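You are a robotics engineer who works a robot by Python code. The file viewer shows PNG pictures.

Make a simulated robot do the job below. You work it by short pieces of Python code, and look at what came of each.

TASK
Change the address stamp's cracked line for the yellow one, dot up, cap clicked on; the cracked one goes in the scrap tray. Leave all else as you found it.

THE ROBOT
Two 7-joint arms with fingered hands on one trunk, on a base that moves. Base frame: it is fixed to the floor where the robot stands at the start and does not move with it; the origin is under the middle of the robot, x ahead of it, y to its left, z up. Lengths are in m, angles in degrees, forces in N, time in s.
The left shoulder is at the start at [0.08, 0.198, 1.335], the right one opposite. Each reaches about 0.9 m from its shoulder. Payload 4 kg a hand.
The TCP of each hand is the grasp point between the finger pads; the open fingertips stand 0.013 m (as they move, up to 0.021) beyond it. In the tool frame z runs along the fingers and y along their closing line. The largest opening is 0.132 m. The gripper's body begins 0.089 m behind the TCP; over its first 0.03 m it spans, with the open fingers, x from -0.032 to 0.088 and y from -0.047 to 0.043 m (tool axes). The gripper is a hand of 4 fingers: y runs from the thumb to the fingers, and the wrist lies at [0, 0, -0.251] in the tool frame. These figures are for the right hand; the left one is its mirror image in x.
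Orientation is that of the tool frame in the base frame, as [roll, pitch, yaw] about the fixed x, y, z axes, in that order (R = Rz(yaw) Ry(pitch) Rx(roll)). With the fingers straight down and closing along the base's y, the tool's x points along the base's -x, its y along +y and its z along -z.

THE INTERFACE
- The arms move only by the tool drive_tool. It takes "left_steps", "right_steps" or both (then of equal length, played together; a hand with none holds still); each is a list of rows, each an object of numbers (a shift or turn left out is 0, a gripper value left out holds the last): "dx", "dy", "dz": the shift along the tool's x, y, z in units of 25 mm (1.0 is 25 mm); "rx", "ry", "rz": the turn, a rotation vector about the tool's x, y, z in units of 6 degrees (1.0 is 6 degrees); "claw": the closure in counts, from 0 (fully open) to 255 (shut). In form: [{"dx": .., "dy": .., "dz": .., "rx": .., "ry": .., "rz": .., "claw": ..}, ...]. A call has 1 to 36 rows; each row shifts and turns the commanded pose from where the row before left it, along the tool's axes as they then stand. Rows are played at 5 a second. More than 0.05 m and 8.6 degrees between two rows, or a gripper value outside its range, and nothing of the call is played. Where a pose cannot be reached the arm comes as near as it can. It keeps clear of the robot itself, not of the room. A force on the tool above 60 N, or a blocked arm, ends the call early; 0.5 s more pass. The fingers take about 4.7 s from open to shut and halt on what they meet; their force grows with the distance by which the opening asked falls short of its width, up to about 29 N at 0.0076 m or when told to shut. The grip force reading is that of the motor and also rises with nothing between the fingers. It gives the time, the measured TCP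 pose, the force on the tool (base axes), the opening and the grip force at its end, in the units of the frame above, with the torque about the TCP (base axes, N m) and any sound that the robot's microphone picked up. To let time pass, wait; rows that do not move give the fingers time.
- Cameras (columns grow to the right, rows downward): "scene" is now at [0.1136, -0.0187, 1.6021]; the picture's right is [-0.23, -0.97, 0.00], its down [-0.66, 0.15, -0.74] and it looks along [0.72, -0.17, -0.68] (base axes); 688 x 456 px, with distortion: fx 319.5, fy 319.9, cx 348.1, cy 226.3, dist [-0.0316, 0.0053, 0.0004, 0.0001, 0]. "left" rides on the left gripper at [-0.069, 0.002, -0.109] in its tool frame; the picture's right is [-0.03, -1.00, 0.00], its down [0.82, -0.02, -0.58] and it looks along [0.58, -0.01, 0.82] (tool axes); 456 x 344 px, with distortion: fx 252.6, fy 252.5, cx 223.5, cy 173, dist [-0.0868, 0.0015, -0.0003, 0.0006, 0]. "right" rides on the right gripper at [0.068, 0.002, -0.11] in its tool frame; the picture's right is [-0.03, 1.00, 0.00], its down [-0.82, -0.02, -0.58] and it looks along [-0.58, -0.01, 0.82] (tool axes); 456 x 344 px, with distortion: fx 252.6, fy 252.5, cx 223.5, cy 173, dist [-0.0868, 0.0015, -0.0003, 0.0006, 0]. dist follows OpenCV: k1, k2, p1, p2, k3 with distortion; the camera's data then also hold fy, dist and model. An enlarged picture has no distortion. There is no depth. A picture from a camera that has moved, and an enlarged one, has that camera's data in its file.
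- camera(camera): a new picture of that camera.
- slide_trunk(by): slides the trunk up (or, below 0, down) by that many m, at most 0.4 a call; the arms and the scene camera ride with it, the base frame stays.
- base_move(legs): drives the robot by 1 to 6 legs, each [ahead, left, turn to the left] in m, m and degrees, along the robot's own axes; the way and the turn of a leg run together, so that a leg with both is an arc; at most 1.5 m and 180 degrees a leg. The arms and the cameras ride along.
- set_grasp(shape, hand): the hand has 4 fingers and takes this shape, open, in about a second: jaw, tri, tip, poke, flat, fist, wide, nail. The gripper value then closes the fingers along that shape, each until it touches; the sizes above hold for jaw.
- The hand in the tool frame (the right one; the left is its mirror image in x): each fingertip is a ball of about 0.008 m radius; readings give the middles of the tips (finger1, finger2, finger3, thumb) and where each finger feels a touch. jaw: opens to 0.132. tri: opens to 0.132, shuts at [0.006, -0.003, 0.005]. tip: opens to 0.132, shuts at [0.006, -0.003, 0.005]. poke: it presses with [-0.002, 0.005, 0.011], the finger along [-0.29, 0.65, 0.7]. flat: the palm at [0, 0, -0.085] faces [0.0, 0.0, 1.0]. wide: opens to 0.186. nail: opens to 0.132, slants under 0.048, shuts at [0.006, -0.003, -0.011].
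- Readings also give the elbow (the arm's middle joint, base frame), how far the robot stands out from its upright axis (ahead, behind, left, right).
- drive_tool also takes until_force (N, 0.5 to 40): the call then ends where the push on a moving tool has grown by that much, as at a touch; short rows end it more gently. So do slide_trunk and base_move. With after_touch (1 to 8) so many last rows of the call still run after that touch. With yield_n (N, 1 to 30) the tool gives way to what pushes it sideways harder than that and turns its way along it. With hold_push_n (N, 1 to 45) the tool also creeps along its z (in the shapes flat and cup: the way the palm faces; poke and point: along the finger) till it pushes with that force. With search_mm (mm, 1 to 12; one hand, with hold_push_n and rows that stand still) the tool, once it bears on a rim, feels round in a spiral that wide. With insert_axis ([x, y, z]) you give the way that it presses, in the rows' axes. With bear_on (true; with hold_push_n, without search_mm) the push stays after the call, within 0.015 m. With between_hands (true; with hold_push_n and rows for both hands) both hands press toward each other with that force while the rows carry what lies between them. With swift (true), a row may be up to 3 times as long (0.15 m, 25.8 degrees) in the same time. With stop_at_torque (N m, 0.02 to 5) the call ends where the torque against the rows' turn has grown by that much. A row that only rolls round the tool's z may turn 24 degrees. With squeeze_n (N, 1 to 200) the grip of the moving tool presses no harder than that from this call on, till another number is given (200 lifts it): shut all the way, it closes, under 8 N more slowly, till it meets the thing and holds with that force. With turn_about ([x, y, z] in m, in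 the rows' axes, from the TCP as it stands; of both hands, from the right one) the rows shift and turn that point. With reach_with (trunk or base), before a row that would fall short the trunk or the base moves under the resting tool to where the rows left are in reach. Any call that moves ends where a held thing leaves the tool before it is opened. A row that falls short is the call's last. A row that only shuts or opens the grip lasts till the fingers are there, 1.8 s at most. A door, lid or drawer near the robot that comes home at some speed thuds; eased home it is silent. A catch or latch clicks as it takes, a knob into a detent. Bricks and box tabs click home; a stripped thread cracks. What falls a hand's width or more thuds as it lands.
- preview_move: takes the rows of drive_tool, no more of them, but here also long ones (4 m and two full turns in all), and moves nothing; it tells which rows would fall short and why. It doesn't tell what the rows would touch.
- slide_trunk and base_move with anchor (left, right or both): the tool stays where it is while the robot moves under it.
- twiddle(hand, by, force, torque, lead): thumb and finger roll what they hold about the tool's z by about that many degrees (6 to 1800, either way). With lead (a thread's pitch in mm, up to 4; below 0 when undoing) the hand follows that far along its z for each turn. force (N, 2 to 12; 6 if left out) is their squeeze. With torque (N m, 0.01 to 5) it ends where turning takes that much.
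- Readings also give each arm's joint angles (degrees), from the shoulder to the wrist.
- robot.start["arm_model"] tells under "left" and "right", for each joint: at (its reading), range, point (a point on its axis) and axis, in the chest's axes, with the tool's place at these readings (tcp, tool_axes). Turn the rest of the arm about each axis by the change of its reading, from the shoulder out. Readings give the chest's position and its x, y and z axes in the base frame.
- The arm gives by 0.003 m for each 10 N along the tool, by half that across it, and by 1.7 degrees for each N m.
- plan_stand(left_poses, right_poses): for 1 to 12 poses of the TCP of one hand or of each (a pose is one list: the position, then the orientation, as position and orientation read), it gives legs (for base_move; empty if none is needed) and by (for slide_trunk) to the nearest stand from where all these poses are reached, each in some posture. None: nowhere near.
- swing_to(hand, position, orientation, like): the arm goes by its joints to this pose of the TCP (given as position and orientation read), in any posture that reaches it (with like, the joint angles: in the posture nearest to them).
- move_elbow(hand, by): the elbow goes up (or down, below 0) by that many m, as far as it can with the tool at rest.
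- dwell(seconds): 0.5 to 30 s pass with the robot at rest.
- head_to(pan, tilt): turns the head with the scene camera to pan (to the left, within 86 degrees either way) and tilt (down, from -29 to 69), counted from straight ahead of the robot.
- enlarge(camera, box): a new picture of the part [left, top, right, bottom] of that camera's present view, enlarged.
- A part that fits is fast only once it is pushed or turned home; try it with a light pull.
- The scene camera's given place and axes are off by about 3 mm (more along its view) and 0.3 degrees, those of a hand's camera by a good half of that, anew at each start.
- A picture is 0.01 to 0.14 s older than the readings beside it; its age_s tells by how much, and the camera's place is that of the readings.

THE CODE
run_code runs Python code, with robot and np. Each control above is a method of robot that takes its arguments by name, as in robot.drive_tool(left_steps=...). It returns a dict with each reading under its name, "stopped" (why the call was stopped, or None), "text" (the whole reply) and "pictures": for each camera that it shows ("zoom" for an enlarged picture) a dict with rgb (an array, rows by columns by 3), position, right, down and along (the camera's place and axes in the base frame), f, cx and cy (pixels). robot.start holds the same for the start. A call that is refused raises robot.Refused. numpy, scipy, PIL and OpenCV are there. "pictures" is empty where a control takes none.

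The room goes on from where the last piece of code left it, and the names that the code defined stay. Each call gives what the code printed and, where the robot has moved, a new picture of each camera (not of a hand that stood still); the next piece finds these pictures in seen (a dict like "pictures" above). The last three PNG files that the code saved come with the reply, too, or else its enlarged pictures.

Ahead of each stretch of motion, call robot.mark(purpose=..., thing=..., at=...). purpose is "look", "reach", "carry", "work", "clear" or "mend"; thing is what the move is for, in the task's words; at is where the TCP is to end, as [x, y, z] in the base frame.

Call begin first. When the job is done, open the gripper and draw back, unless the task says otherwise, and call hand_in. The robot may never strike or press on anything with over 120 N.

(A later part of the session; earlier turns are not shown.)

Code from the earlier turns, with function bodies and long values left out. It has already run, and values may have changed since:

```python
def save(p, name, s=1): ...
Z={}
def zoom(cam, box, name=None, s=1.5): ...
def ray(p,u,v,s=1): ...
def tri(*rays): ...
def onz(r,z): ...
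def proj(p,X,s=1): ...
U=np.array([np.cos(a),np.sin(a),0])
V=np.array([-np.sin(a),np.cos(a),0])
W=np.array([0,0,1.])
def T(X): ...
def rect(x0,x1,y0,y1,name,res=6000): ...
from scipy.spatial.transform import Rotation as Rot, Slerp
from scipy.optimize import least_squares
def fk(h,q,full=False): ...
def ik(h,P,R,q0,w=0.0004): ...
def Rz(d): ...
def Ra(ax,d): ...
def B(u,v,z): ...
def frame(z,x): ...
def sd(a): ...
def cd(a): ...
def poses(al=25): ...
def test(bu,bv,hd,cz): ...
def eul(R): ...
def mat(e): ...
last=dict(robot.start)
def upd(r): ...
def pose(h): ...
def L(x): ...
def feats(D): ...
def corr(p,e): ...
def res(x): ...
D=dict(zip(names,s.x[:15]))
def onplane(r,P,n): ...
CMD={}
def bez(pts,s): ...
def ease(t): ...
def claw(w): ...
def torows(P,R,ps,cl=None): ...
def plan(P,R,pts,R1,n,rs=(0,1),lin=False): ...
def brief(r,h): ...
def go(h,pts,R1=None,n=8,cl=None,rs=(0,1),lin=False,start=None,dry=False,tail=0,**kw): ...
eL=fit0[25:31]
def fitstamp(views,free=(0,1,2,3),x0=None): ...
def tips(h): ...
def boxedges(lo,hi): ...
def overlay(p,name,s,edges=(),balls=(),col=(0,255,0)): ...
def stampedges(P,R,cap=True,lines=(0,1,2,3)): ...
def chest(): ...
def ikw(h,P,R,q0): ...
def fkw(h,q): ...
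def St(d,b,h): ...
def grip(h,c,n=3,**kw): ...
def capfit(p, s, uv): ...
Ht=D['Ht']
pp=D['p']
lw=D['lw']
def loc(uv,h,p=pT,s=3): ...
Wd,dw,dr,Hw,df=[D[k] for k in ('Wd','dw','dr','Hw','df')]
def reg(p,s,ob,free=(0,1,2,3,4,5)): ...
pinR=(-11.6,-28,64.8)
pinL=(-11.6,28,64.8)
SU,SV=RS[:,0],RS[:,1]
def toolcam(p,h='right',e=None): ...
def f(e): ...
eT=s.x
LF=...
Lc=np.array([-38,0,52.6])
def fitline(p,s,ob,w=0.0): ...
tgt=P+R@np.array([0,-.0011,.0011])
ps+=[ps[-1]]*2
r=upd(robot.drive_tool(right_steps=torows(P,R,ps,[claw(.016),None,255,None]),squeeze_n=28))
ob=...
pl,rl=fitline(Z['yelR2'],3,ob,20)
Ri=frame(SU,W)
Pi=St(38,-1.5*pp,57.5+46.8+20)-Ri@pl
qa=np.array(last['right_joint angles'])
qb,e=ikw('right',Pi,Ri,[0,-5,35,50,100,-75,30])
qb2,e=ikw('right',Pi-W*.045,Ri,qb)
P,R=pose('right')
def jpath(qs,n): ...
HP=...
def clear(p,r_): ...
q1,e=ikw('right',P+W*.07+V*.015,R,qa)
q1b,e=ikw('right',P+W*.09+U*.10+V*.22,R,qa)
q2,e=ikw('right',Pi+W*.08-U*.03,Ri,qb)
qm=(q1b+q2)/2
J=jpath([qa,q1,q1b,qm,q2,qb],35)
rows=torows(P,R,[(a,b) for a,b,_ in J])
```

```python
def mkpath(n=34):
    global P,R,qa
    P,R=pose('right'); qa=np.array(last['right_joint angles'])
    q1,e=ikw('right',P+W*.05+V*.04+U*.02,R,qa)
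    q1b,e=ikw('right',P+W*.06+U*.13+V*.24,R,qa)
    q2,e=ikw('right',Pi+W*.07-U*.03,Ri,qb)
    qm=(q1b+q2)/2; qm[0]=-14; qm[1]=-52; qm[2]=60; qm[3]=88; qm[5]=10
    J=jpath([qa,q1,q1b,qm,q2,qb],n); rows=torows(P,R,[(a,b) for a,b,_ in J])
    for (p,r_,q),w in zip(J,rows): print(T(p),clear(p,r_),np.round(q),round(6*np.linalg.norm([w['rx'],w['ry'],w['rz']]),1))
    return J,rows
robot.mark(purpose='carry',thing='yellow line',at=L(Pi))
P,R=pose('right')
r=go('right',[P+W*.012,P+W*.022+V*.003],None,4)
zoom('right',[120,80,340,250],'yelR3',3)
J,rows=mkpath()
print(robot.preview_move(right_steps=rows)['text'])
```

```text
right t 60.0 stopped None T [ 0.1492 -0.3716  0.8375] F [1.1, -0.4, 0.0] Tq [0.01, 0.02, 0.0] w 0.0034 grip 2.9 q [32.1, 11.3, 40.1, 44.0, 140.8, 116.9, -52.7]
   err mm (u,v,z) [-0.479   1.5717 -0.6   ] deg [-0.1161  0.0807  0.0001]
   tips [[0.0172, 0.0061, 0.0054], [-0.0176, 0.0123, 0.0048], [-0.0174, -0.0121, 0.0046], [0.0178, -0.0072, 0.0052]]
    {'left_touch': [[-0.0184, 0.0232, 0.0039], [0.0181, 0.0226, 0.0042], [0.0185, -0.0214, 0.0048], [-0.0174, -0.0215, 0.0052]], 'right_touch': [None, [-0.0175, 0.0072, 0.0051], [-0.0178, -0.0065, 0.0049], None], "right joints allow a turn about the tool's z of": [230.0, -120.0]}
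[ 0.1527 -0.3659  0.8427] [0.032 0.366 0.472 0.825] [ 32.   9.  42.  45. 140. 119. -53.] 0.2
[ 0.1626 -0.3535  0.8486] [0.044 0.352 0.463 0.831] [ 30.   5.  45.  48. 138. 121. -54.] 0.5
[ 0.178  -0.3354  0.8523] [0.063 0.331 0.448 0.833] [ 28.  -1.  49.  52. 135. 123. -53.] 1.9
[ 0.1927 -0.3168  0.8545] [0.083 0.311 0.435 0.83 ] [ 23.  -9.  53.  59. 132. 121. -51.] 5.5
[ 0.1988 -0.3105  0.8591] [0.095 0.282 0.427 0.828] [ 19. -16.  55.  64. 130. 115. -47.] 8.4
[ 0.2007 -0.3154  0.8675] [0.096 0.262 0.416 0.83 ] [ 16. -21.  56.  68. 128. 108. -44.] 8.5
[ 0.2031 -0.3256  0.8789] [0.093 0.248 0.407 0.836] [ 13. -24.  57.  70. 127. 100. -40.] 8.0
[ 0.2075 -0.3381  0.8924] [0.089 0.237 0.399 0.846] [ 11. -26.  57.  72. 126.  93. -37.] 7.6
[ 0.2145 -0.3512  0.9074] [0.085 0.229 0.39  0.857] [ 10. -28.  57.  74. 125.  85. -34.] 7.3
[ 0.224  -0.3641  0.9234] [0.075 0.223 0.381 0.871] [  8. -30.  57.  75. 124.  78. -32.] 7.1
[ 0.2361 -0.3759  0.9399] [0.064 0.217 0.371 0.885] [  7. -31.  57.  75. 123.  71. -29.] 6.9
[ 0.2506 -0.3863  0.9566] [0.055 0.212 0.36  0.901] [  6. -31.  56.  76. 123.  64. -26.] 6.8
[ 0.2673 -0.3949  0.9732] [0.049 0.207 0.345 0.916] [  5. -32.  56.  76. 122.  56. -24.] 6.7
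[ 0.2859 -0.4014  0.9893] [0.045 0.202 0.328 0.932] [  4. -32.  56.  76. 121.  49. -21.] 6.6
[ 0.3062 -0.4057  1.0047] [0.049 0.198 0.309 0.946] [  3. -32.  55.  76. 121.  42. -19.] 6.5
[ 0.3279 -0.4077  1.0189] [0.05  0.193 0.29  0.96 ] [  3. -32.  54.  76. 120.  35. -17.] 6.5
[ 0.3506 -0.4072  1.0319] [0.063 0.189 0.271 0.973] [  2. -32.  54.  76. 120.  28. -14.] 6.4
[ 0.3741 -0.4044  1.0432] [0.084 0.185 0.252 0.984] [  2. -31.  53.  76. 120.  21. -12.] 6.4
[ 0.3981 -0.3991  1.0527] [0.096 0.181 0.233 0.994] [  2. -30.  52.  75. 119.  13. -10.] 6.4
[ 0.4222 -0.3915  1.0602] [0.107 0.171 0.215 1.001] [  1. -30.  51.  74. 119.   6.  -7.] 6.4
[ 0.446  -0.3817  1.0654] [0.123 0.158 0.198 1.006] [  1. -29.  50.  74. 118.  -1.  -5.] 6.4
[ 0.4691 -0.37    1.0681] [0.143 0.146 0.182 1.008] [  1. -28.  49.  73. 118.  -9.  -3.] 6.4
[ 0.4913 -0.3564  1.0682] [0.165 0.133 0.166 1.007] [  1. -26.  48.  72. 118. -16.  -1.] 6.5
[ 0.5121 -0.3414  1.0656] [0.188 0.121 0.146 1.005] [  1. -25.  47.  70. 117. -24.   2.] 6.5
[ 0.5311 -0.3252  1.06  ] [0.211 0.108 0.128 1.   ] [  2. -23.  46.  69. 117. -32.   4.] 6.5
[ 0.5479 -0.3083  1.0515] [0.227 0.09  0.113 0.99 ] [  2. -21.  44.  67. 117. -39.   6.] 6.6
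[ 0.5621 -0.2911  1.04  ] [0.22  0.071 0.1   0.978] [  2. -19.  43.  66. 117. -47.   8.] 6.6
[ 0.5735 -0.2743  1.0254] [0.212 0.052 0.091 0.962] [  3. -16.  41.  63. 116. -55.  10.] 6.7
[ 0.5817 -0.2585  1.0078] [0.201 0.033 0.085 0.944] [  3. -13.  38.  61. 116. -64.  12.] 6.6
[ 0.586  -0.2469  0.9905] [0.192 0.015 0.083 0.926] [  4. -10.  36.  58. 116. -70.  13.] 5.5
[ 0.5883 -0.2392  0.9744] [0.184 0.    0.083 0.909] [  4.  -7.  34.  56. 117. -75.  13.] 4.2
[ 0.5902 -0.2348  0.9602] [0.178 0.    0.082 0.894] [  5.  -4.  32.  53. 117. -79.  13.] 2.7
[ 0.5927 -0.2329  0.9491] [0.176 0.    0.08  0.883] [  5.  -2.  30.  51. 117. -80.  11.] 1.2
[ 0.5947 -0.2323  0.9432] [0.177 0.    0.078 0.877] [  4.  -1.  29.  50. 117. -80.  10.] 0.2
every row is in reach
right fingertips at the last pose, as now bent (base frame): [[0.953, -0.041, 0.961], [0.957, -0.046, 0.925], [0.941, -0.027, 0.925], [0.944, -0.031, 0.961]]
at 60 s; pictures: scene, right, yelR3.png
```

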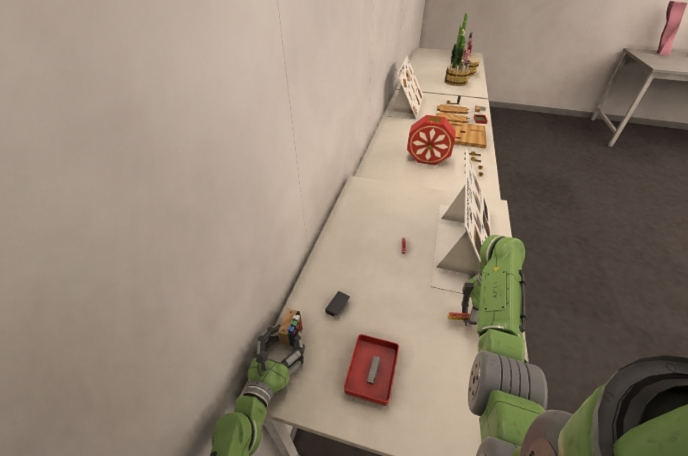

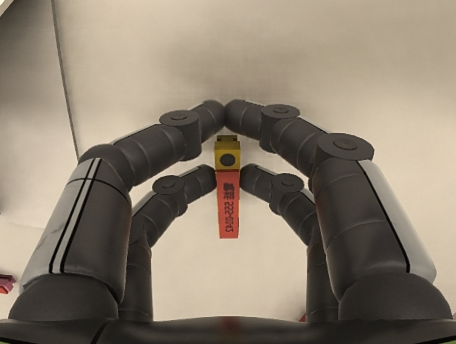

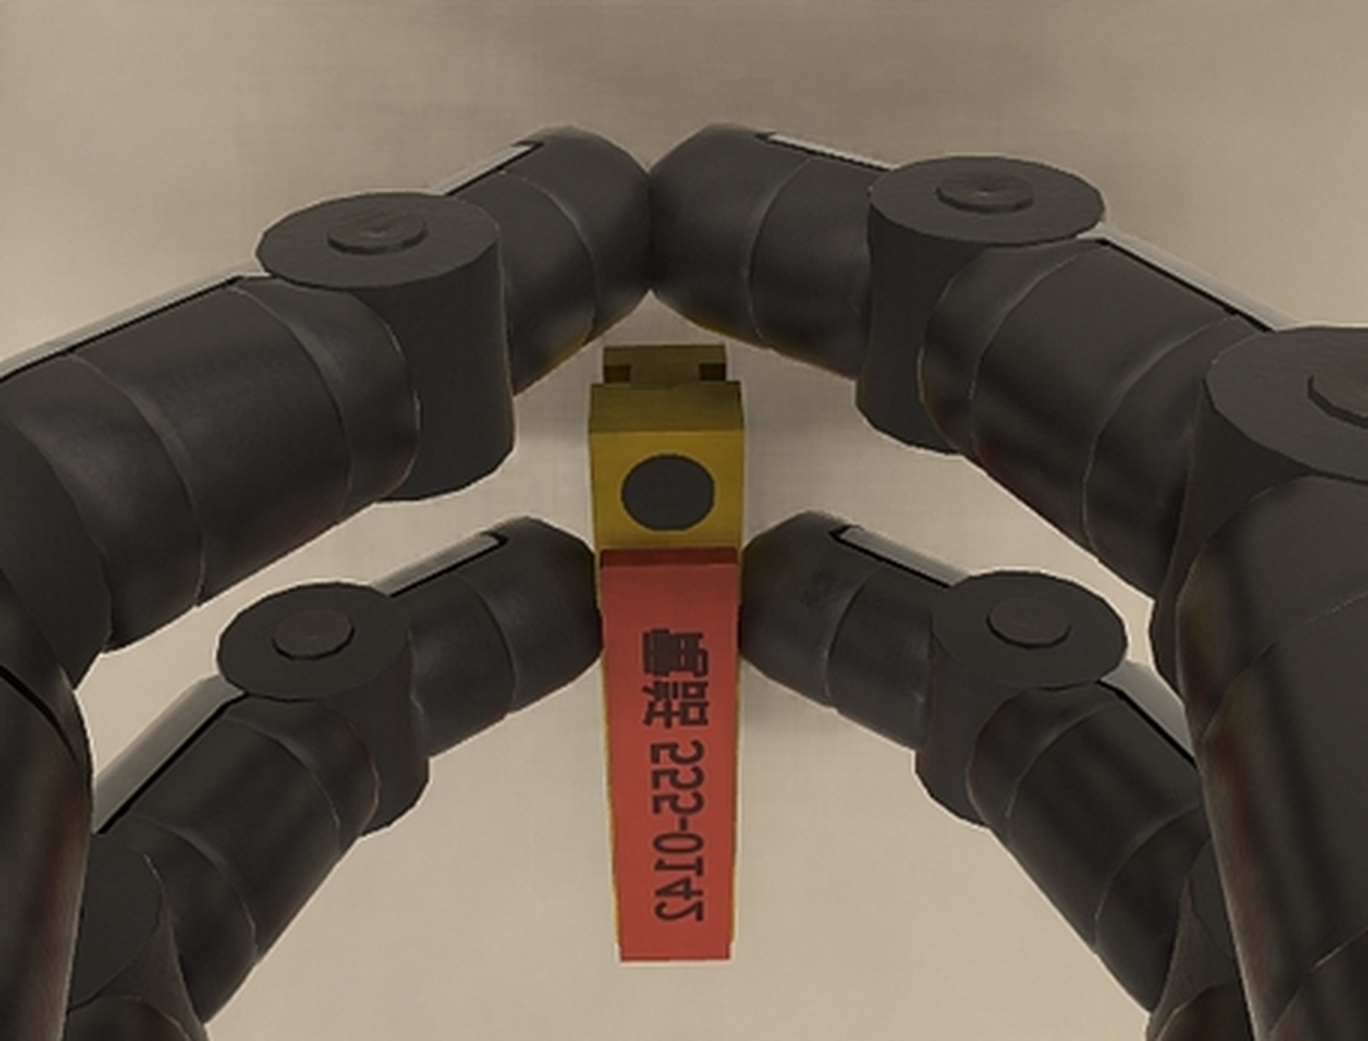

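```python
r=upd(robot.drive_tool(right_steps=rows)); CMD['right']=J[-1][:2]; brief(r,'right')
zoom('right',[130,120,340,300],'insR0',3)
zoom('left',[160,0,330,130],'insL0',3)
zoom('scene',[268,285,325,345],'insS0',2)
```

```text
right t 67.2 stopped None T [ 0.597  -0.2317  0.9408] F [0.0, 0.1, -0.7] Tq [0.01, -0.03, 0.01] w 0.0041 grip 2.8 q [4.1, -6.5, 47.2, 31.7, 120.2, -80.4, 3.7]
   err mm (u,v,z) [ 2.2961  0.5782 -2.356 ] deg [-0.0508  0.0736  0.0015]
   tips [[0.0172, 0.0061, 0.0054], [-0.018, 0.0144, 0.0056], [-0.0174, -0.0121, 0.0046], [0.0178, -0.0072, 0.0052]]
    {'left_touch': [[-0.0176, 0.0224, 0.0038], [0.0181, 0.0231, 0.0042], [0.0183, -0.0224, 0.0038], [-0.0182, -0.0219, 0.0048]], 'right_touch': [None, [-0.0185, 0.007, 0.0051], [-0.0177, -0.0059, 0.0051], None], "right joints allow a turn about the tool's z of": [170.0, -180.0]}
at 67 s; pictures: scene, right, insR0.png, insL0.png, insS0.png
```

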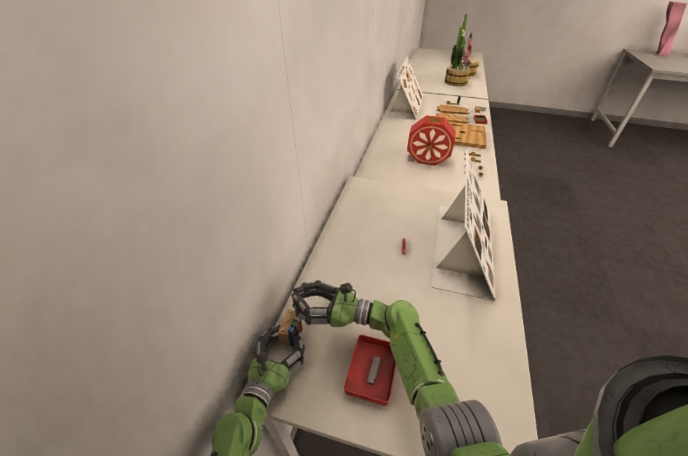

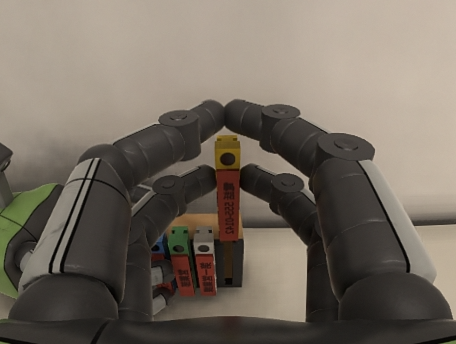

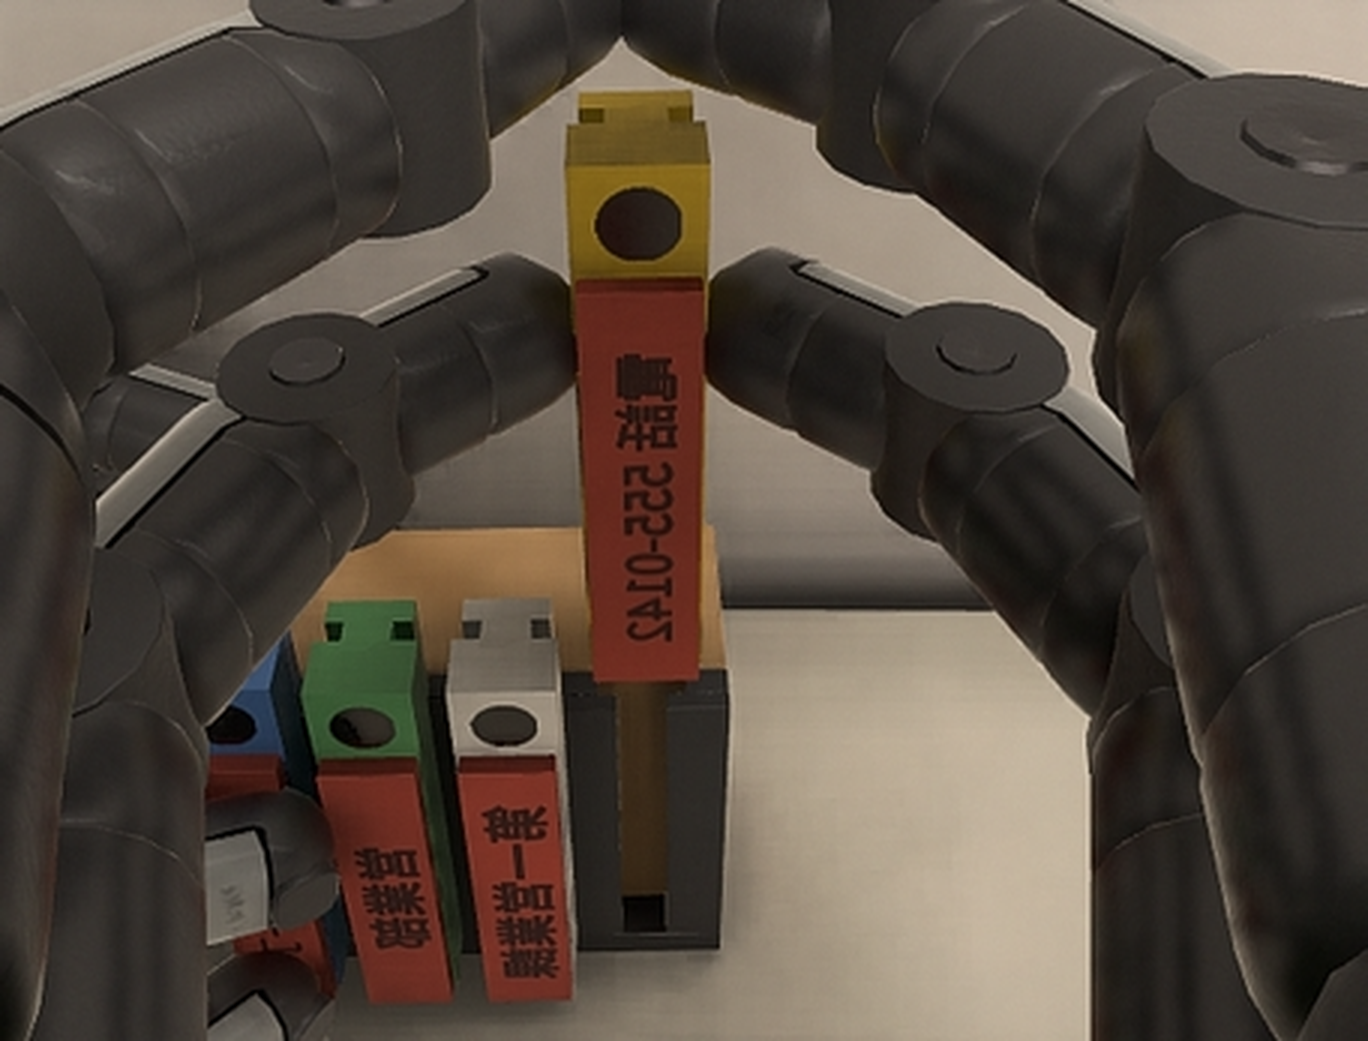

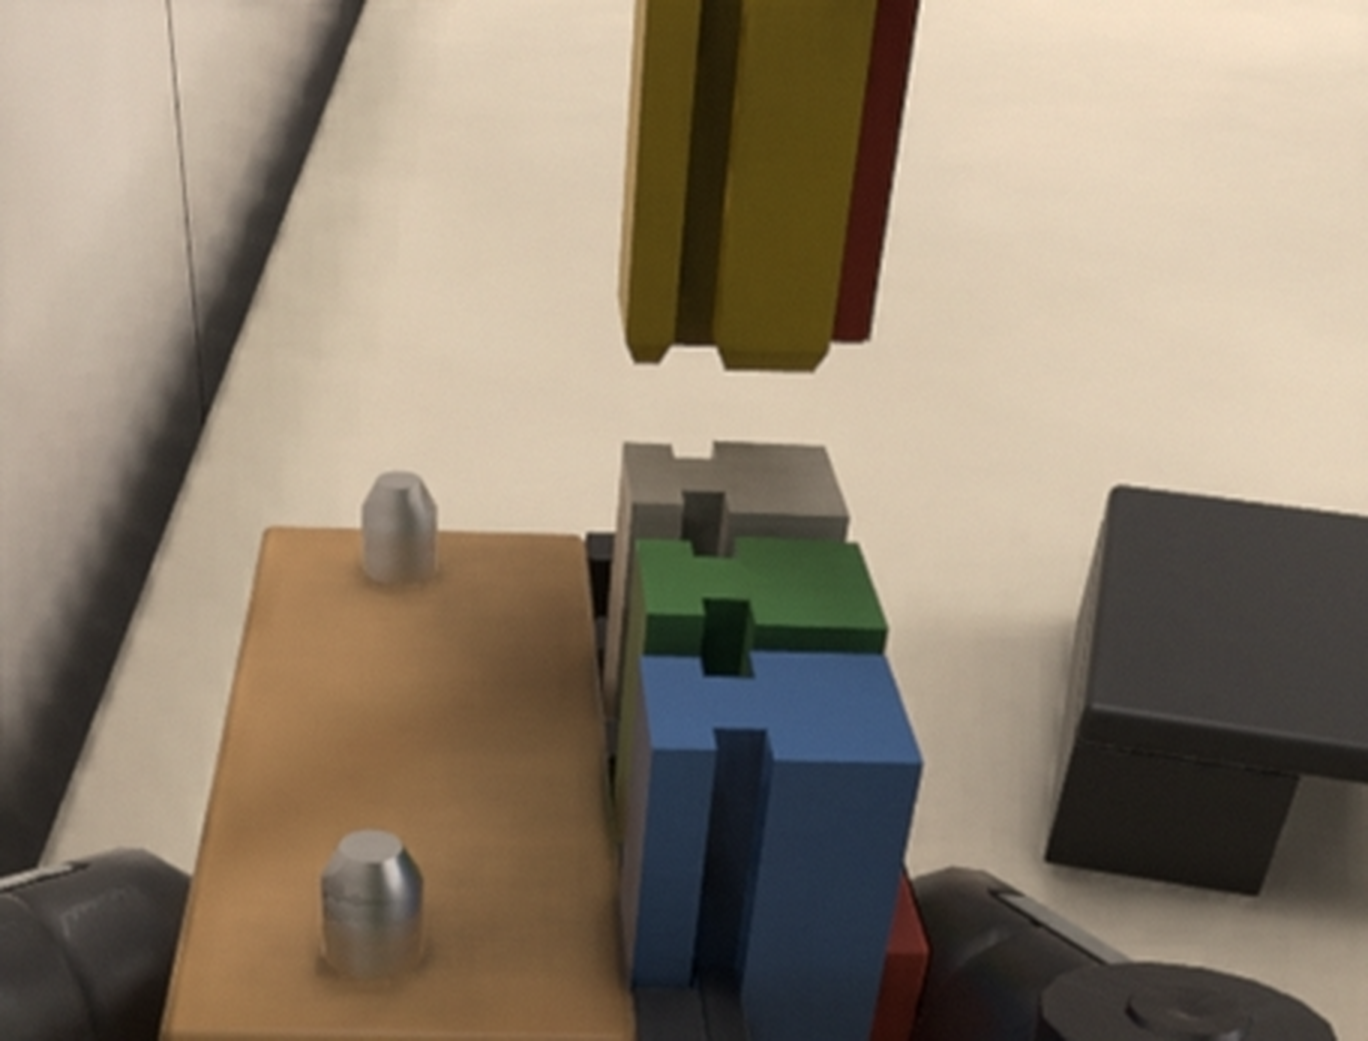

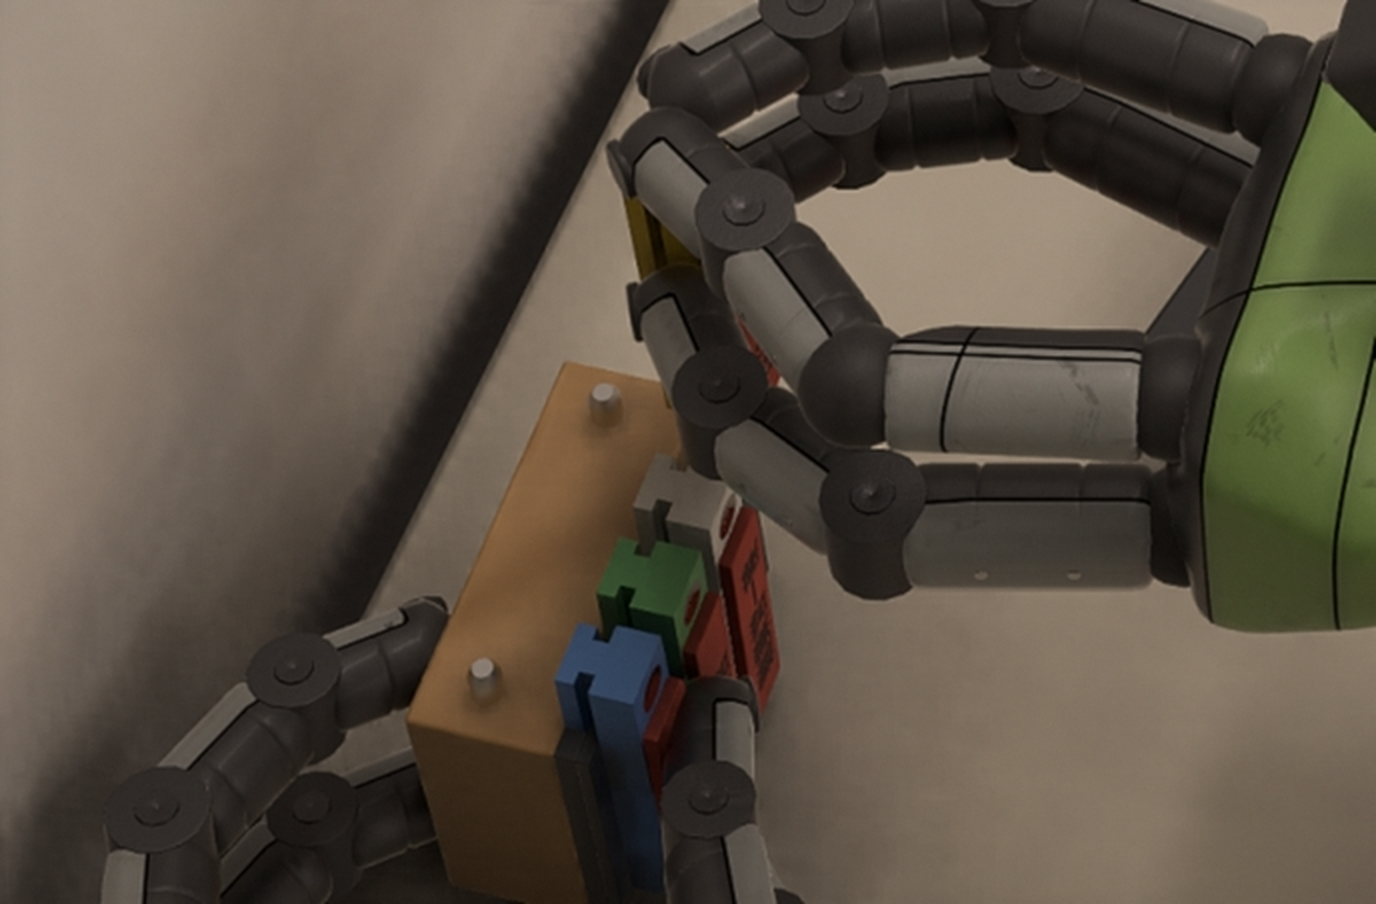

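```python
rw,drb,Hr1,Hr0=[D[k] for k in ('rw','drb','Hr1','Hr0')]
kR=[(-df,-.5*pp+lw,Ht),(-df,-.5*pp-lw,Ht),'d2','d1',(-df,.5*pp+lw,Ht),(-df,.5*pp-lw,Ht),(-drb,-.5*pp+rw,Hr1),(-drb,-.5*pp-rw,Hr1),(-drb,-.5*pp+rw,Hr0),(-drb,-.5*pp-rw,Hr0),(-dr,-Wd,Hw),(-dr,-Wd,0),(0,-Wd,Hw),(-dw,-Wd,Hw),(-dr,-1.5*pp,Hw),(-dr,-1.5*pp,5.8)]
qR,Pr,Rr=reg(corr(Z['insR0'],eT),3,dict(zip(kR,[(447,690),(556,689),(503,725),(362,727),(303,694),(414,692),(458,773),(555,771),(488,1000),(572,999),(731,705),(720,948),(712,523),(725,669),(641,708),(644,931)])))
kL=[(0,-Wd,Hw),(-dw,-Wd,Hw),'btl','btr',pinR,pinL,'brtl',(-df,-.5*pp-lw,Ht),(-df,-.5*pp+lw,Ht)]
qL_,_,_=reg(corr(Z['insL0'],eL),3,dict(zip(kL,[(264,527),(583,535),(921,764),(885,655),(399,479),(371,846),(928,953),(826,447),(849,517)])))
foot=np.array([-29.15,0,5.8])
def relfit(ptsv,edgev):
    def mk(x):
        R_=Rot.from_rotvec(np.radians(x[3:])).as_matrix(); return lambda X:((np.array(X)-foot)@R_.T+x[:3]+[-29.15,-1.5*pp,Hw])/1000
    def f(x):
        g=mk(x);out=[]
        for q,s,ob in ptsv: out+=list((proj(q,g([LF[n] for n in ob]),s)-np.array(list(ob.values()))).ravel())
        for q,s,ed in edgev:
            for (d,b),uvs in ed.items():
                a,c=proj(q,g([(-d,b,10),(-d,b,40)]),s); n=np.array([c[1]-a[1],a[0]-c[0]]);n/=np.linalg.norm(n)
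                out+=[(np.array(u)-a)@n for u in uvs]
        return np.array(out)
    s_=least_squares(f,np.r_[0,0,10,0,0,0.]); print('foot off slot mouth (u,v,z mm; rot deg)',s_.x,'rms',np.sqrt(np.mean(s_.fun**2)).round(2)); return s_.x
obY=dict(ftl=(579,92),ftr=(692,90),btl=(565,166),btr=(710,163),dot=(638,223),rtl=(577,293),rtr=(704,290),rbl=(595,682),rbr=(699,680))
x=relfit([(qR,3,obY),(qL_,3,dict(rbl=(870,342)))],[(qL_,3,{(42,6.5):[(873,0),(831,340)],(33.8,6.5):[(742,0),(717,340)],(27.4,5.6):[(645,0),(626,340)],(30.9,5.6):[(700,0),(676,340)]})])
relfit([(qR,3,obY)],[])
```

```text
fit [ 638.6927 -203.3317  800.8876    2.2642    0.333    -0.4372] rms px 1.24
fit [ 638.1305 -205.9446  798.5268    1.8527   -0.0239   -0.1039] rms px 3.36
foot off slot mouth (u,v,z mm; rot deg) [-0.8668 -0.6703 19.1799 -0.475   0.9294 -0.8074] rms 1.85
foot off slot mouth (u,v,z mm; rot deg) [ 0.0129 -0.4973 18.0313 -0.3481  1.5478 -0.4847] rms 0.85
at 67 s; pictures: none, as the robot has not moved
```

```python
RS=Rz(39.9+2.0); SU,SV=RS[:,0],RS[:,1]; PS=B(.6388,-.2050,.8005)
def correct(x,dz,n=5,rot=1.0,**kw):
    P,R=pose('right'); Fw=P+R@(pl+rl@(foot-Lc)/1000)
    dR=Rot.from_rotvec(-rot*RS@np.radians(x[3:])).as_matrix()
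    tgt=Fw+RS@np.array([-x[0],-x[1],-dz])/1000+dR@(P-Fw)
    return go('right',[tgt+W*dz*.0005,tgt],dR@R,n,**kw)
robot.mark(purpose='carry',thing='yellow line',at=L(pose('right')[0]-W*.04))
r=correct(x,16,until_force=2)
zoom('right',[130,120,340,300],'insR1',3)
zoom('left',[160,0,330,130],'insL1',3)
```

```text
right t 68.6 stopped None T [ 0.5954 -0.2347  0.9256] F [0.8, 0.2, -0.6] Tq [-0.02, 0.0, -0.04] w 0.0042 grip 3.2 q [4.3, -1.8, 42.0, 28.7, 122.9, -82.3, 0.8]
   err mm (u,v,z) [-1.3966 -2.886   1.0535] deg [-0.0928  0.0025 -0.1081]
   tips [[0.0172, 0.0061, 0.0054], [-0.018, 0.0144, 0.0056], [-0.0174, -0.0121, 0.0046], [0.0178, -0.0072, 0.0052]]
    {'left_touch': [[-0.0181, 0.0236, 0.0039], [0.0188, 0.0226, 0.004], [0.0179, -0.0227, 0.0043], [-0.0177, -0.0215, 0.0049]], 'right_touch': [None, [-0.0179, 0.0072, 0.0048], [-0.0176, -0.0057, 0.0053], None], "right joints allow a turn about the tool's z of": [180.0, -180.0]}
at 69 s; pictures: scene, right, insR1.png, insL1.png
```

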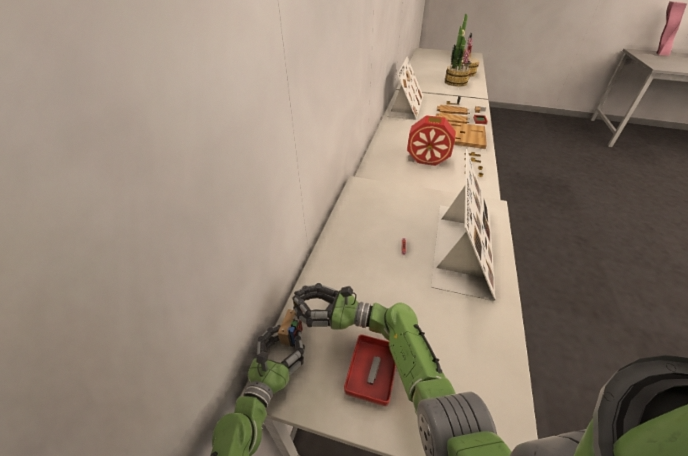

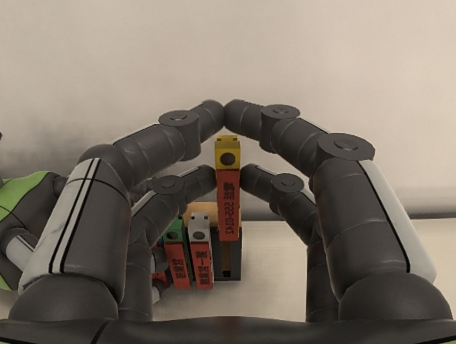

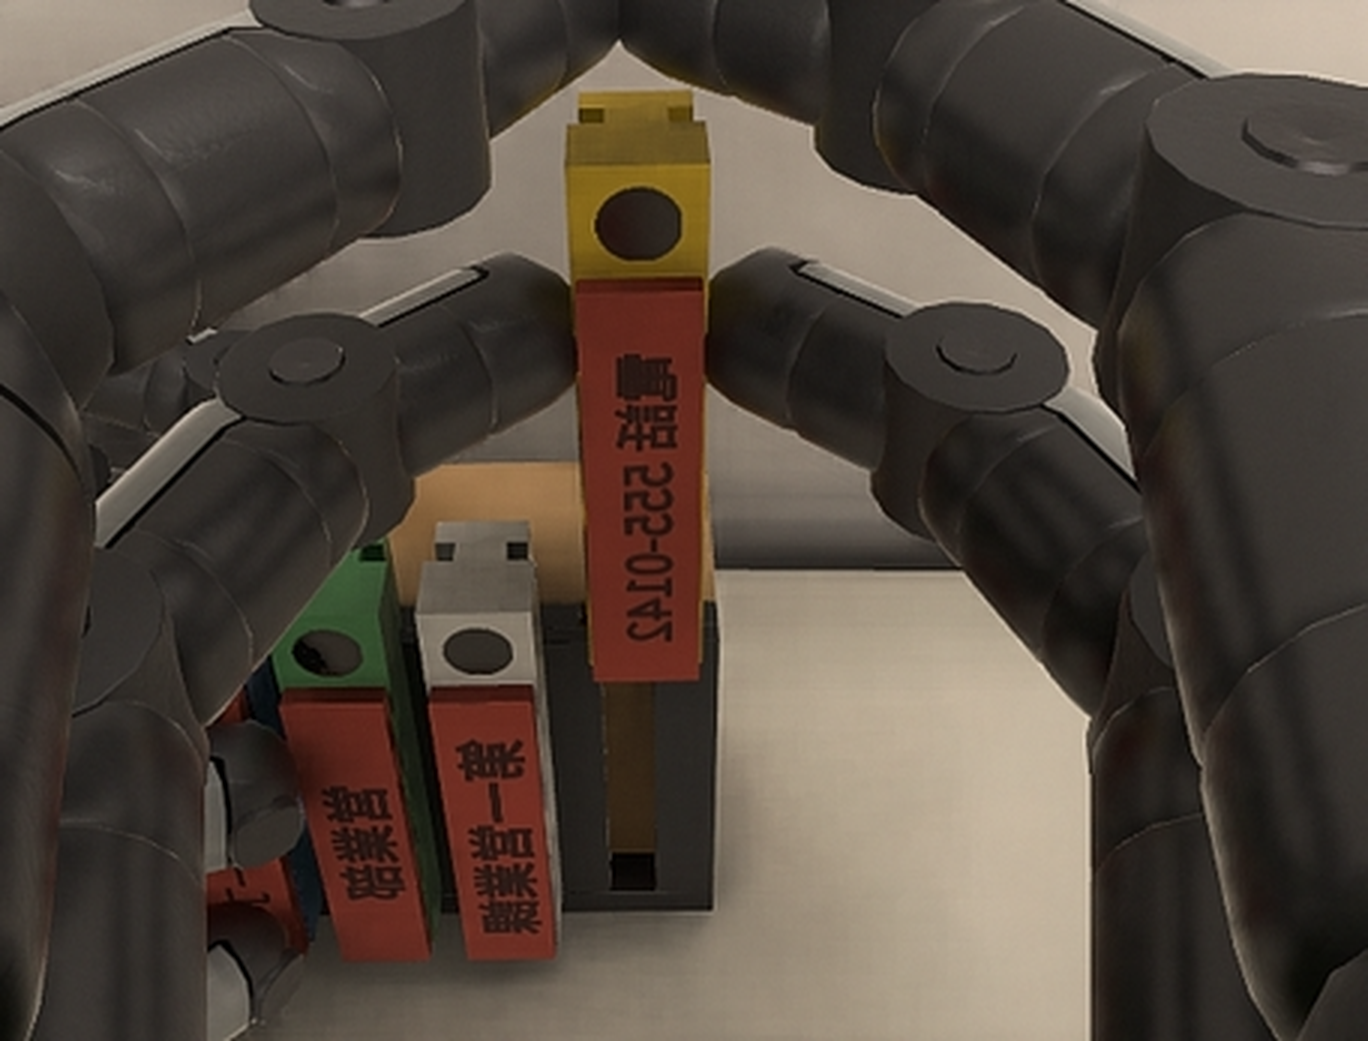

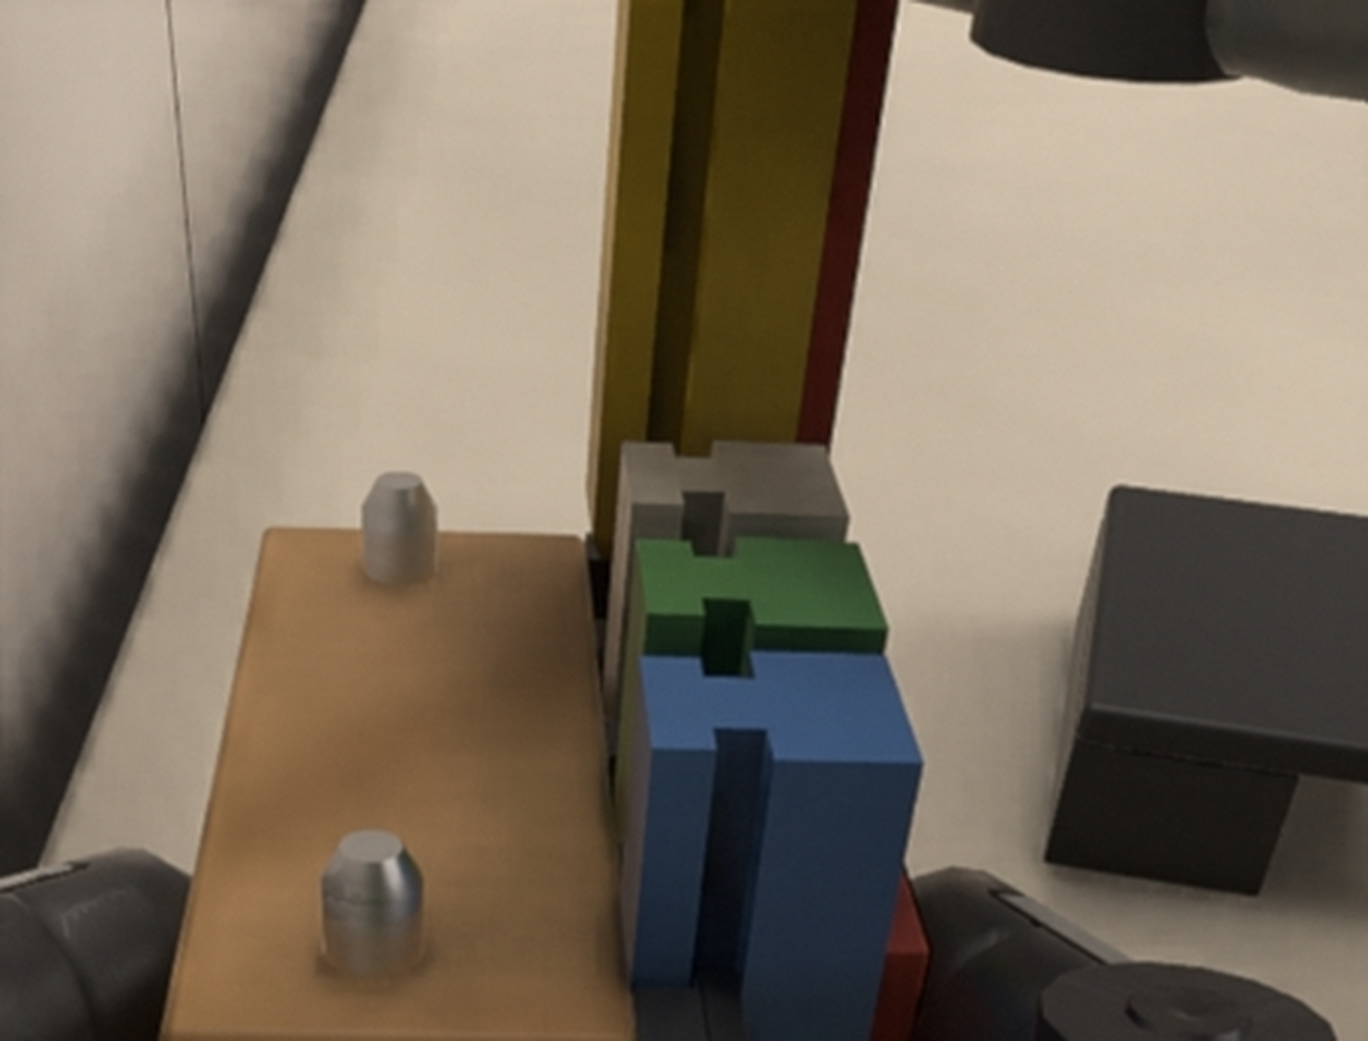

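```python
kR=[(-df,-.5*pp+lw,Ht),(-df,-.5*pp-lw,Ht),'d2','d1',(-drb,-.5*pp+rw,Hr1),(-drb,-.5*pp-rw,Hr1),(-drb,-.5*pp+rw,Hr0),(-drb,-.5*pp-rw,Hr0),(-dr,-Wd,Hw),(-dr,-Wd,0),(-dw,-Wd,Hw),(-dr,-1.5*pp,5.8),(-drb,.5*pp-rw,Hr1),(-drb,.5*pp-rw,Hr0),(-27.6,-.5*pp+5.6,Ht),(-27.6,-.5*pp-5.6,Ht)]
qR,Pr,Rr=reg(corr(Z['insR1'],eT),3,dict(zip(kR,[(418,615),(532,614),(477,651),(327,652),(429,701),(532,700),(467,958),(556,958),(720,641),(713,909),(716,602),(633,891),(384,702),(431,960),(436,522),(529,521)])))
x=relfit([(qR,3,obY)],[(qL_,3,{(42,6.5):[(855,0),(798,440)],(33.8,6.5):[(724,0),(683,440)],(27.4,5.6):[(630,0),(601,440)],(30.9,5.6):[(683,0),(647,440)]})])
```

```text
fit [ 640.5064 -204.7424  799.8076    1.6941    0.3404   -0.6265] rms px 1.68
foot off slot mouth (u,v,z mm; rot deg) [ 0.6304 -2.2235  4.6198 -0.0321 -0.0503  0.5458] rms 1.84
at 69 s; pictures: none, as the robot has not moved
```

```python
x[0]+=0.1
r=correct(x,2.5,n=3,rot=0)
zoom('right',[130,120,340,300],'insR2',3)
zoom('left',[160,0,330,130],'insL2',3)
```

```text
right t 69.6 stopped None T [ 0.5952 -0.2325  0.9241] F [0.3, 0.3, 0.1] Tq [-0.02, -0.04, -0.02] w 0.0042 grip 3.0 q [4.3, -2.3, 42.0, 28.9, 123.0, -82.3, 0.6]
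   err mm (u,v,z) [ 0.619  -0.0838  1.    ] deg [-0.0192  0.1013  0.1002]
   tips [[0.0172, 0.0061, 0.0054], [-0.018, 0.0144, 0.0056], [-0.0174, -0.0121, 0.0046], [0.0178, -0.0072, 0.0052]]
    {'left_touch': [[-0.0178, 0.0225, 0.0036], [0.018, 0.0235, 0.0042], [0.0188, -0.0216, 0.0033], [-0.0179, -0.0221, 0.0056]], 'right_touch': [None, [-0.0176, 0.0072, 0.0046], [-0.018, -0.0061, 0.0052], None], "right joints allow a turn about the tool's z of": [180.0, -180.0]}
at 70 s; pictures: scene, right, insR2.png, insL2.png
```

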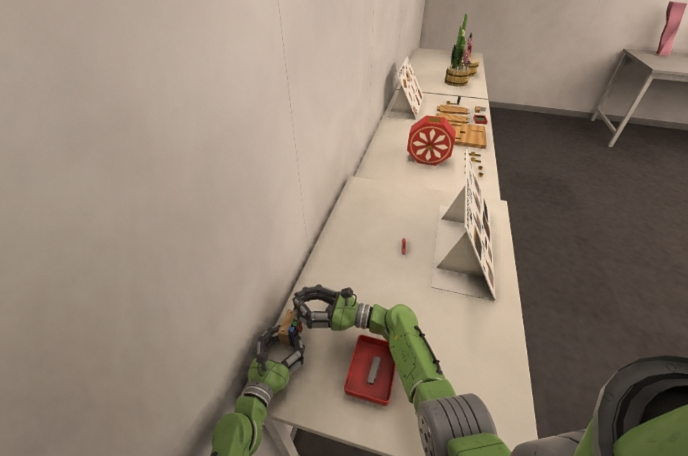

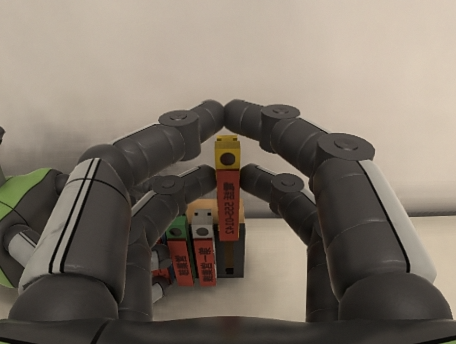

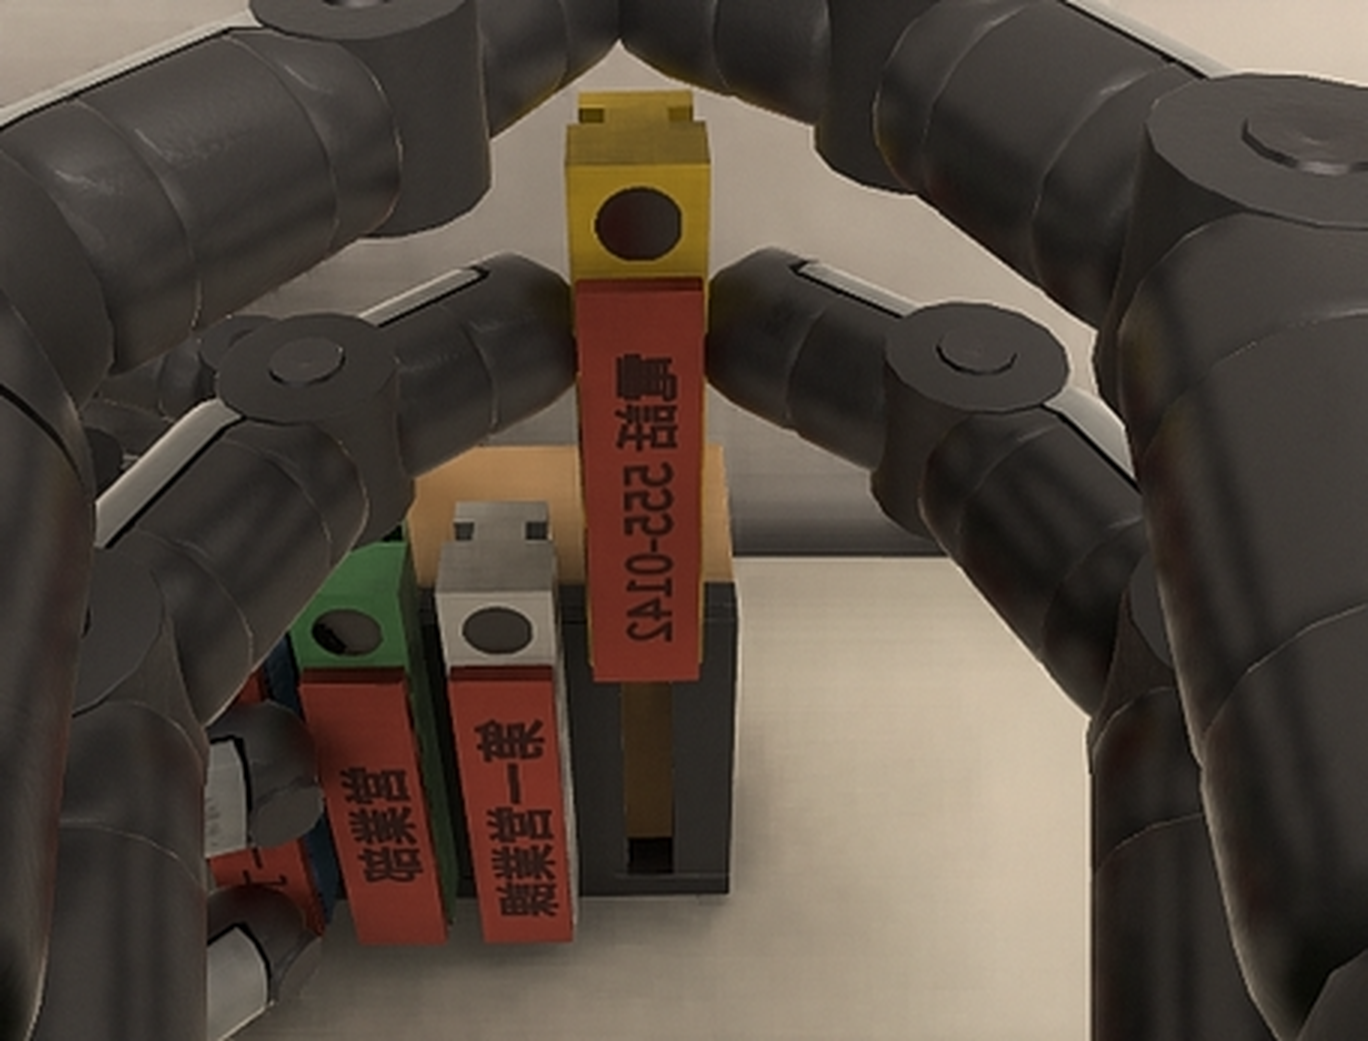

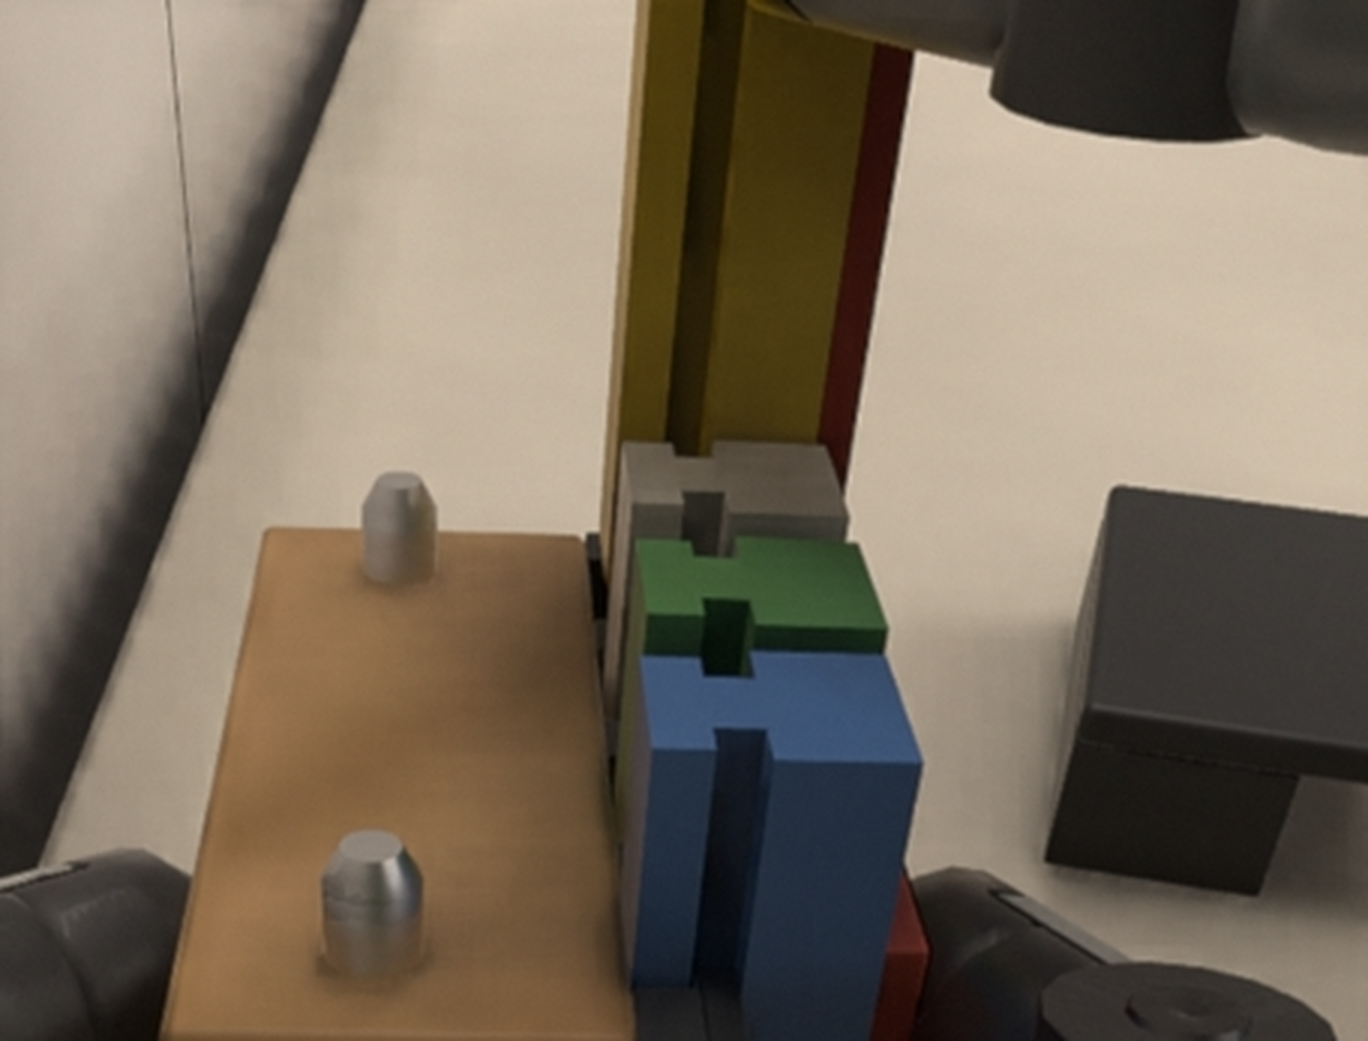

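```python
P,R=pose('right'); robot.mark(purpose='work',thing='yellow line',at=L(P-W*.022))
r=go('right',[P-W*.010+SU*.0002],None,7,lin=True,until_force=3)
zoom('right',[130,120,340,300],'insR3',3)
zoom('left',[160,0,330,130],'insL3',3)
```

```text
right t 71.5 stopped None T [ 0.595  -0.232   0.9149] F [-0.4, -0.1, 0.5] Tq [-0.01, -0.01, 0.03] w 0.0041 grip 2.6 q [4.3, -0.4, 39.6, 27.7, 123.8, -82.7, -1.1]
   err mm (u,v,z) [-0.391   0.5439  0.8   ] deg [-0.0382 -0.0172 -0.0003]
   tips [[0.0172, 0.0061, 0.0054], [-0.018, 0.0144, 0.0056], [-0.0174, -0.0121, 0.0046], [0.0178, -0.0072, 0.0052]]
    {'left_touch': [[-0.0178, 0.0221, 0.0043], [0.0175, 0.0236, 0.004], [0.0183, -0.0221, 0.0047], [-0.0179, -0.0218, 0.005]], 'right_touch': [None, [-0.0175, 0.0061, 0.0051], [-0.0173, -0.006, 0.005], None], "right joints allow a turn about the tool's z of": [180.0, -180.0]}
at 71 s; pictures: scene, right, insR3.png, insL3.png
```

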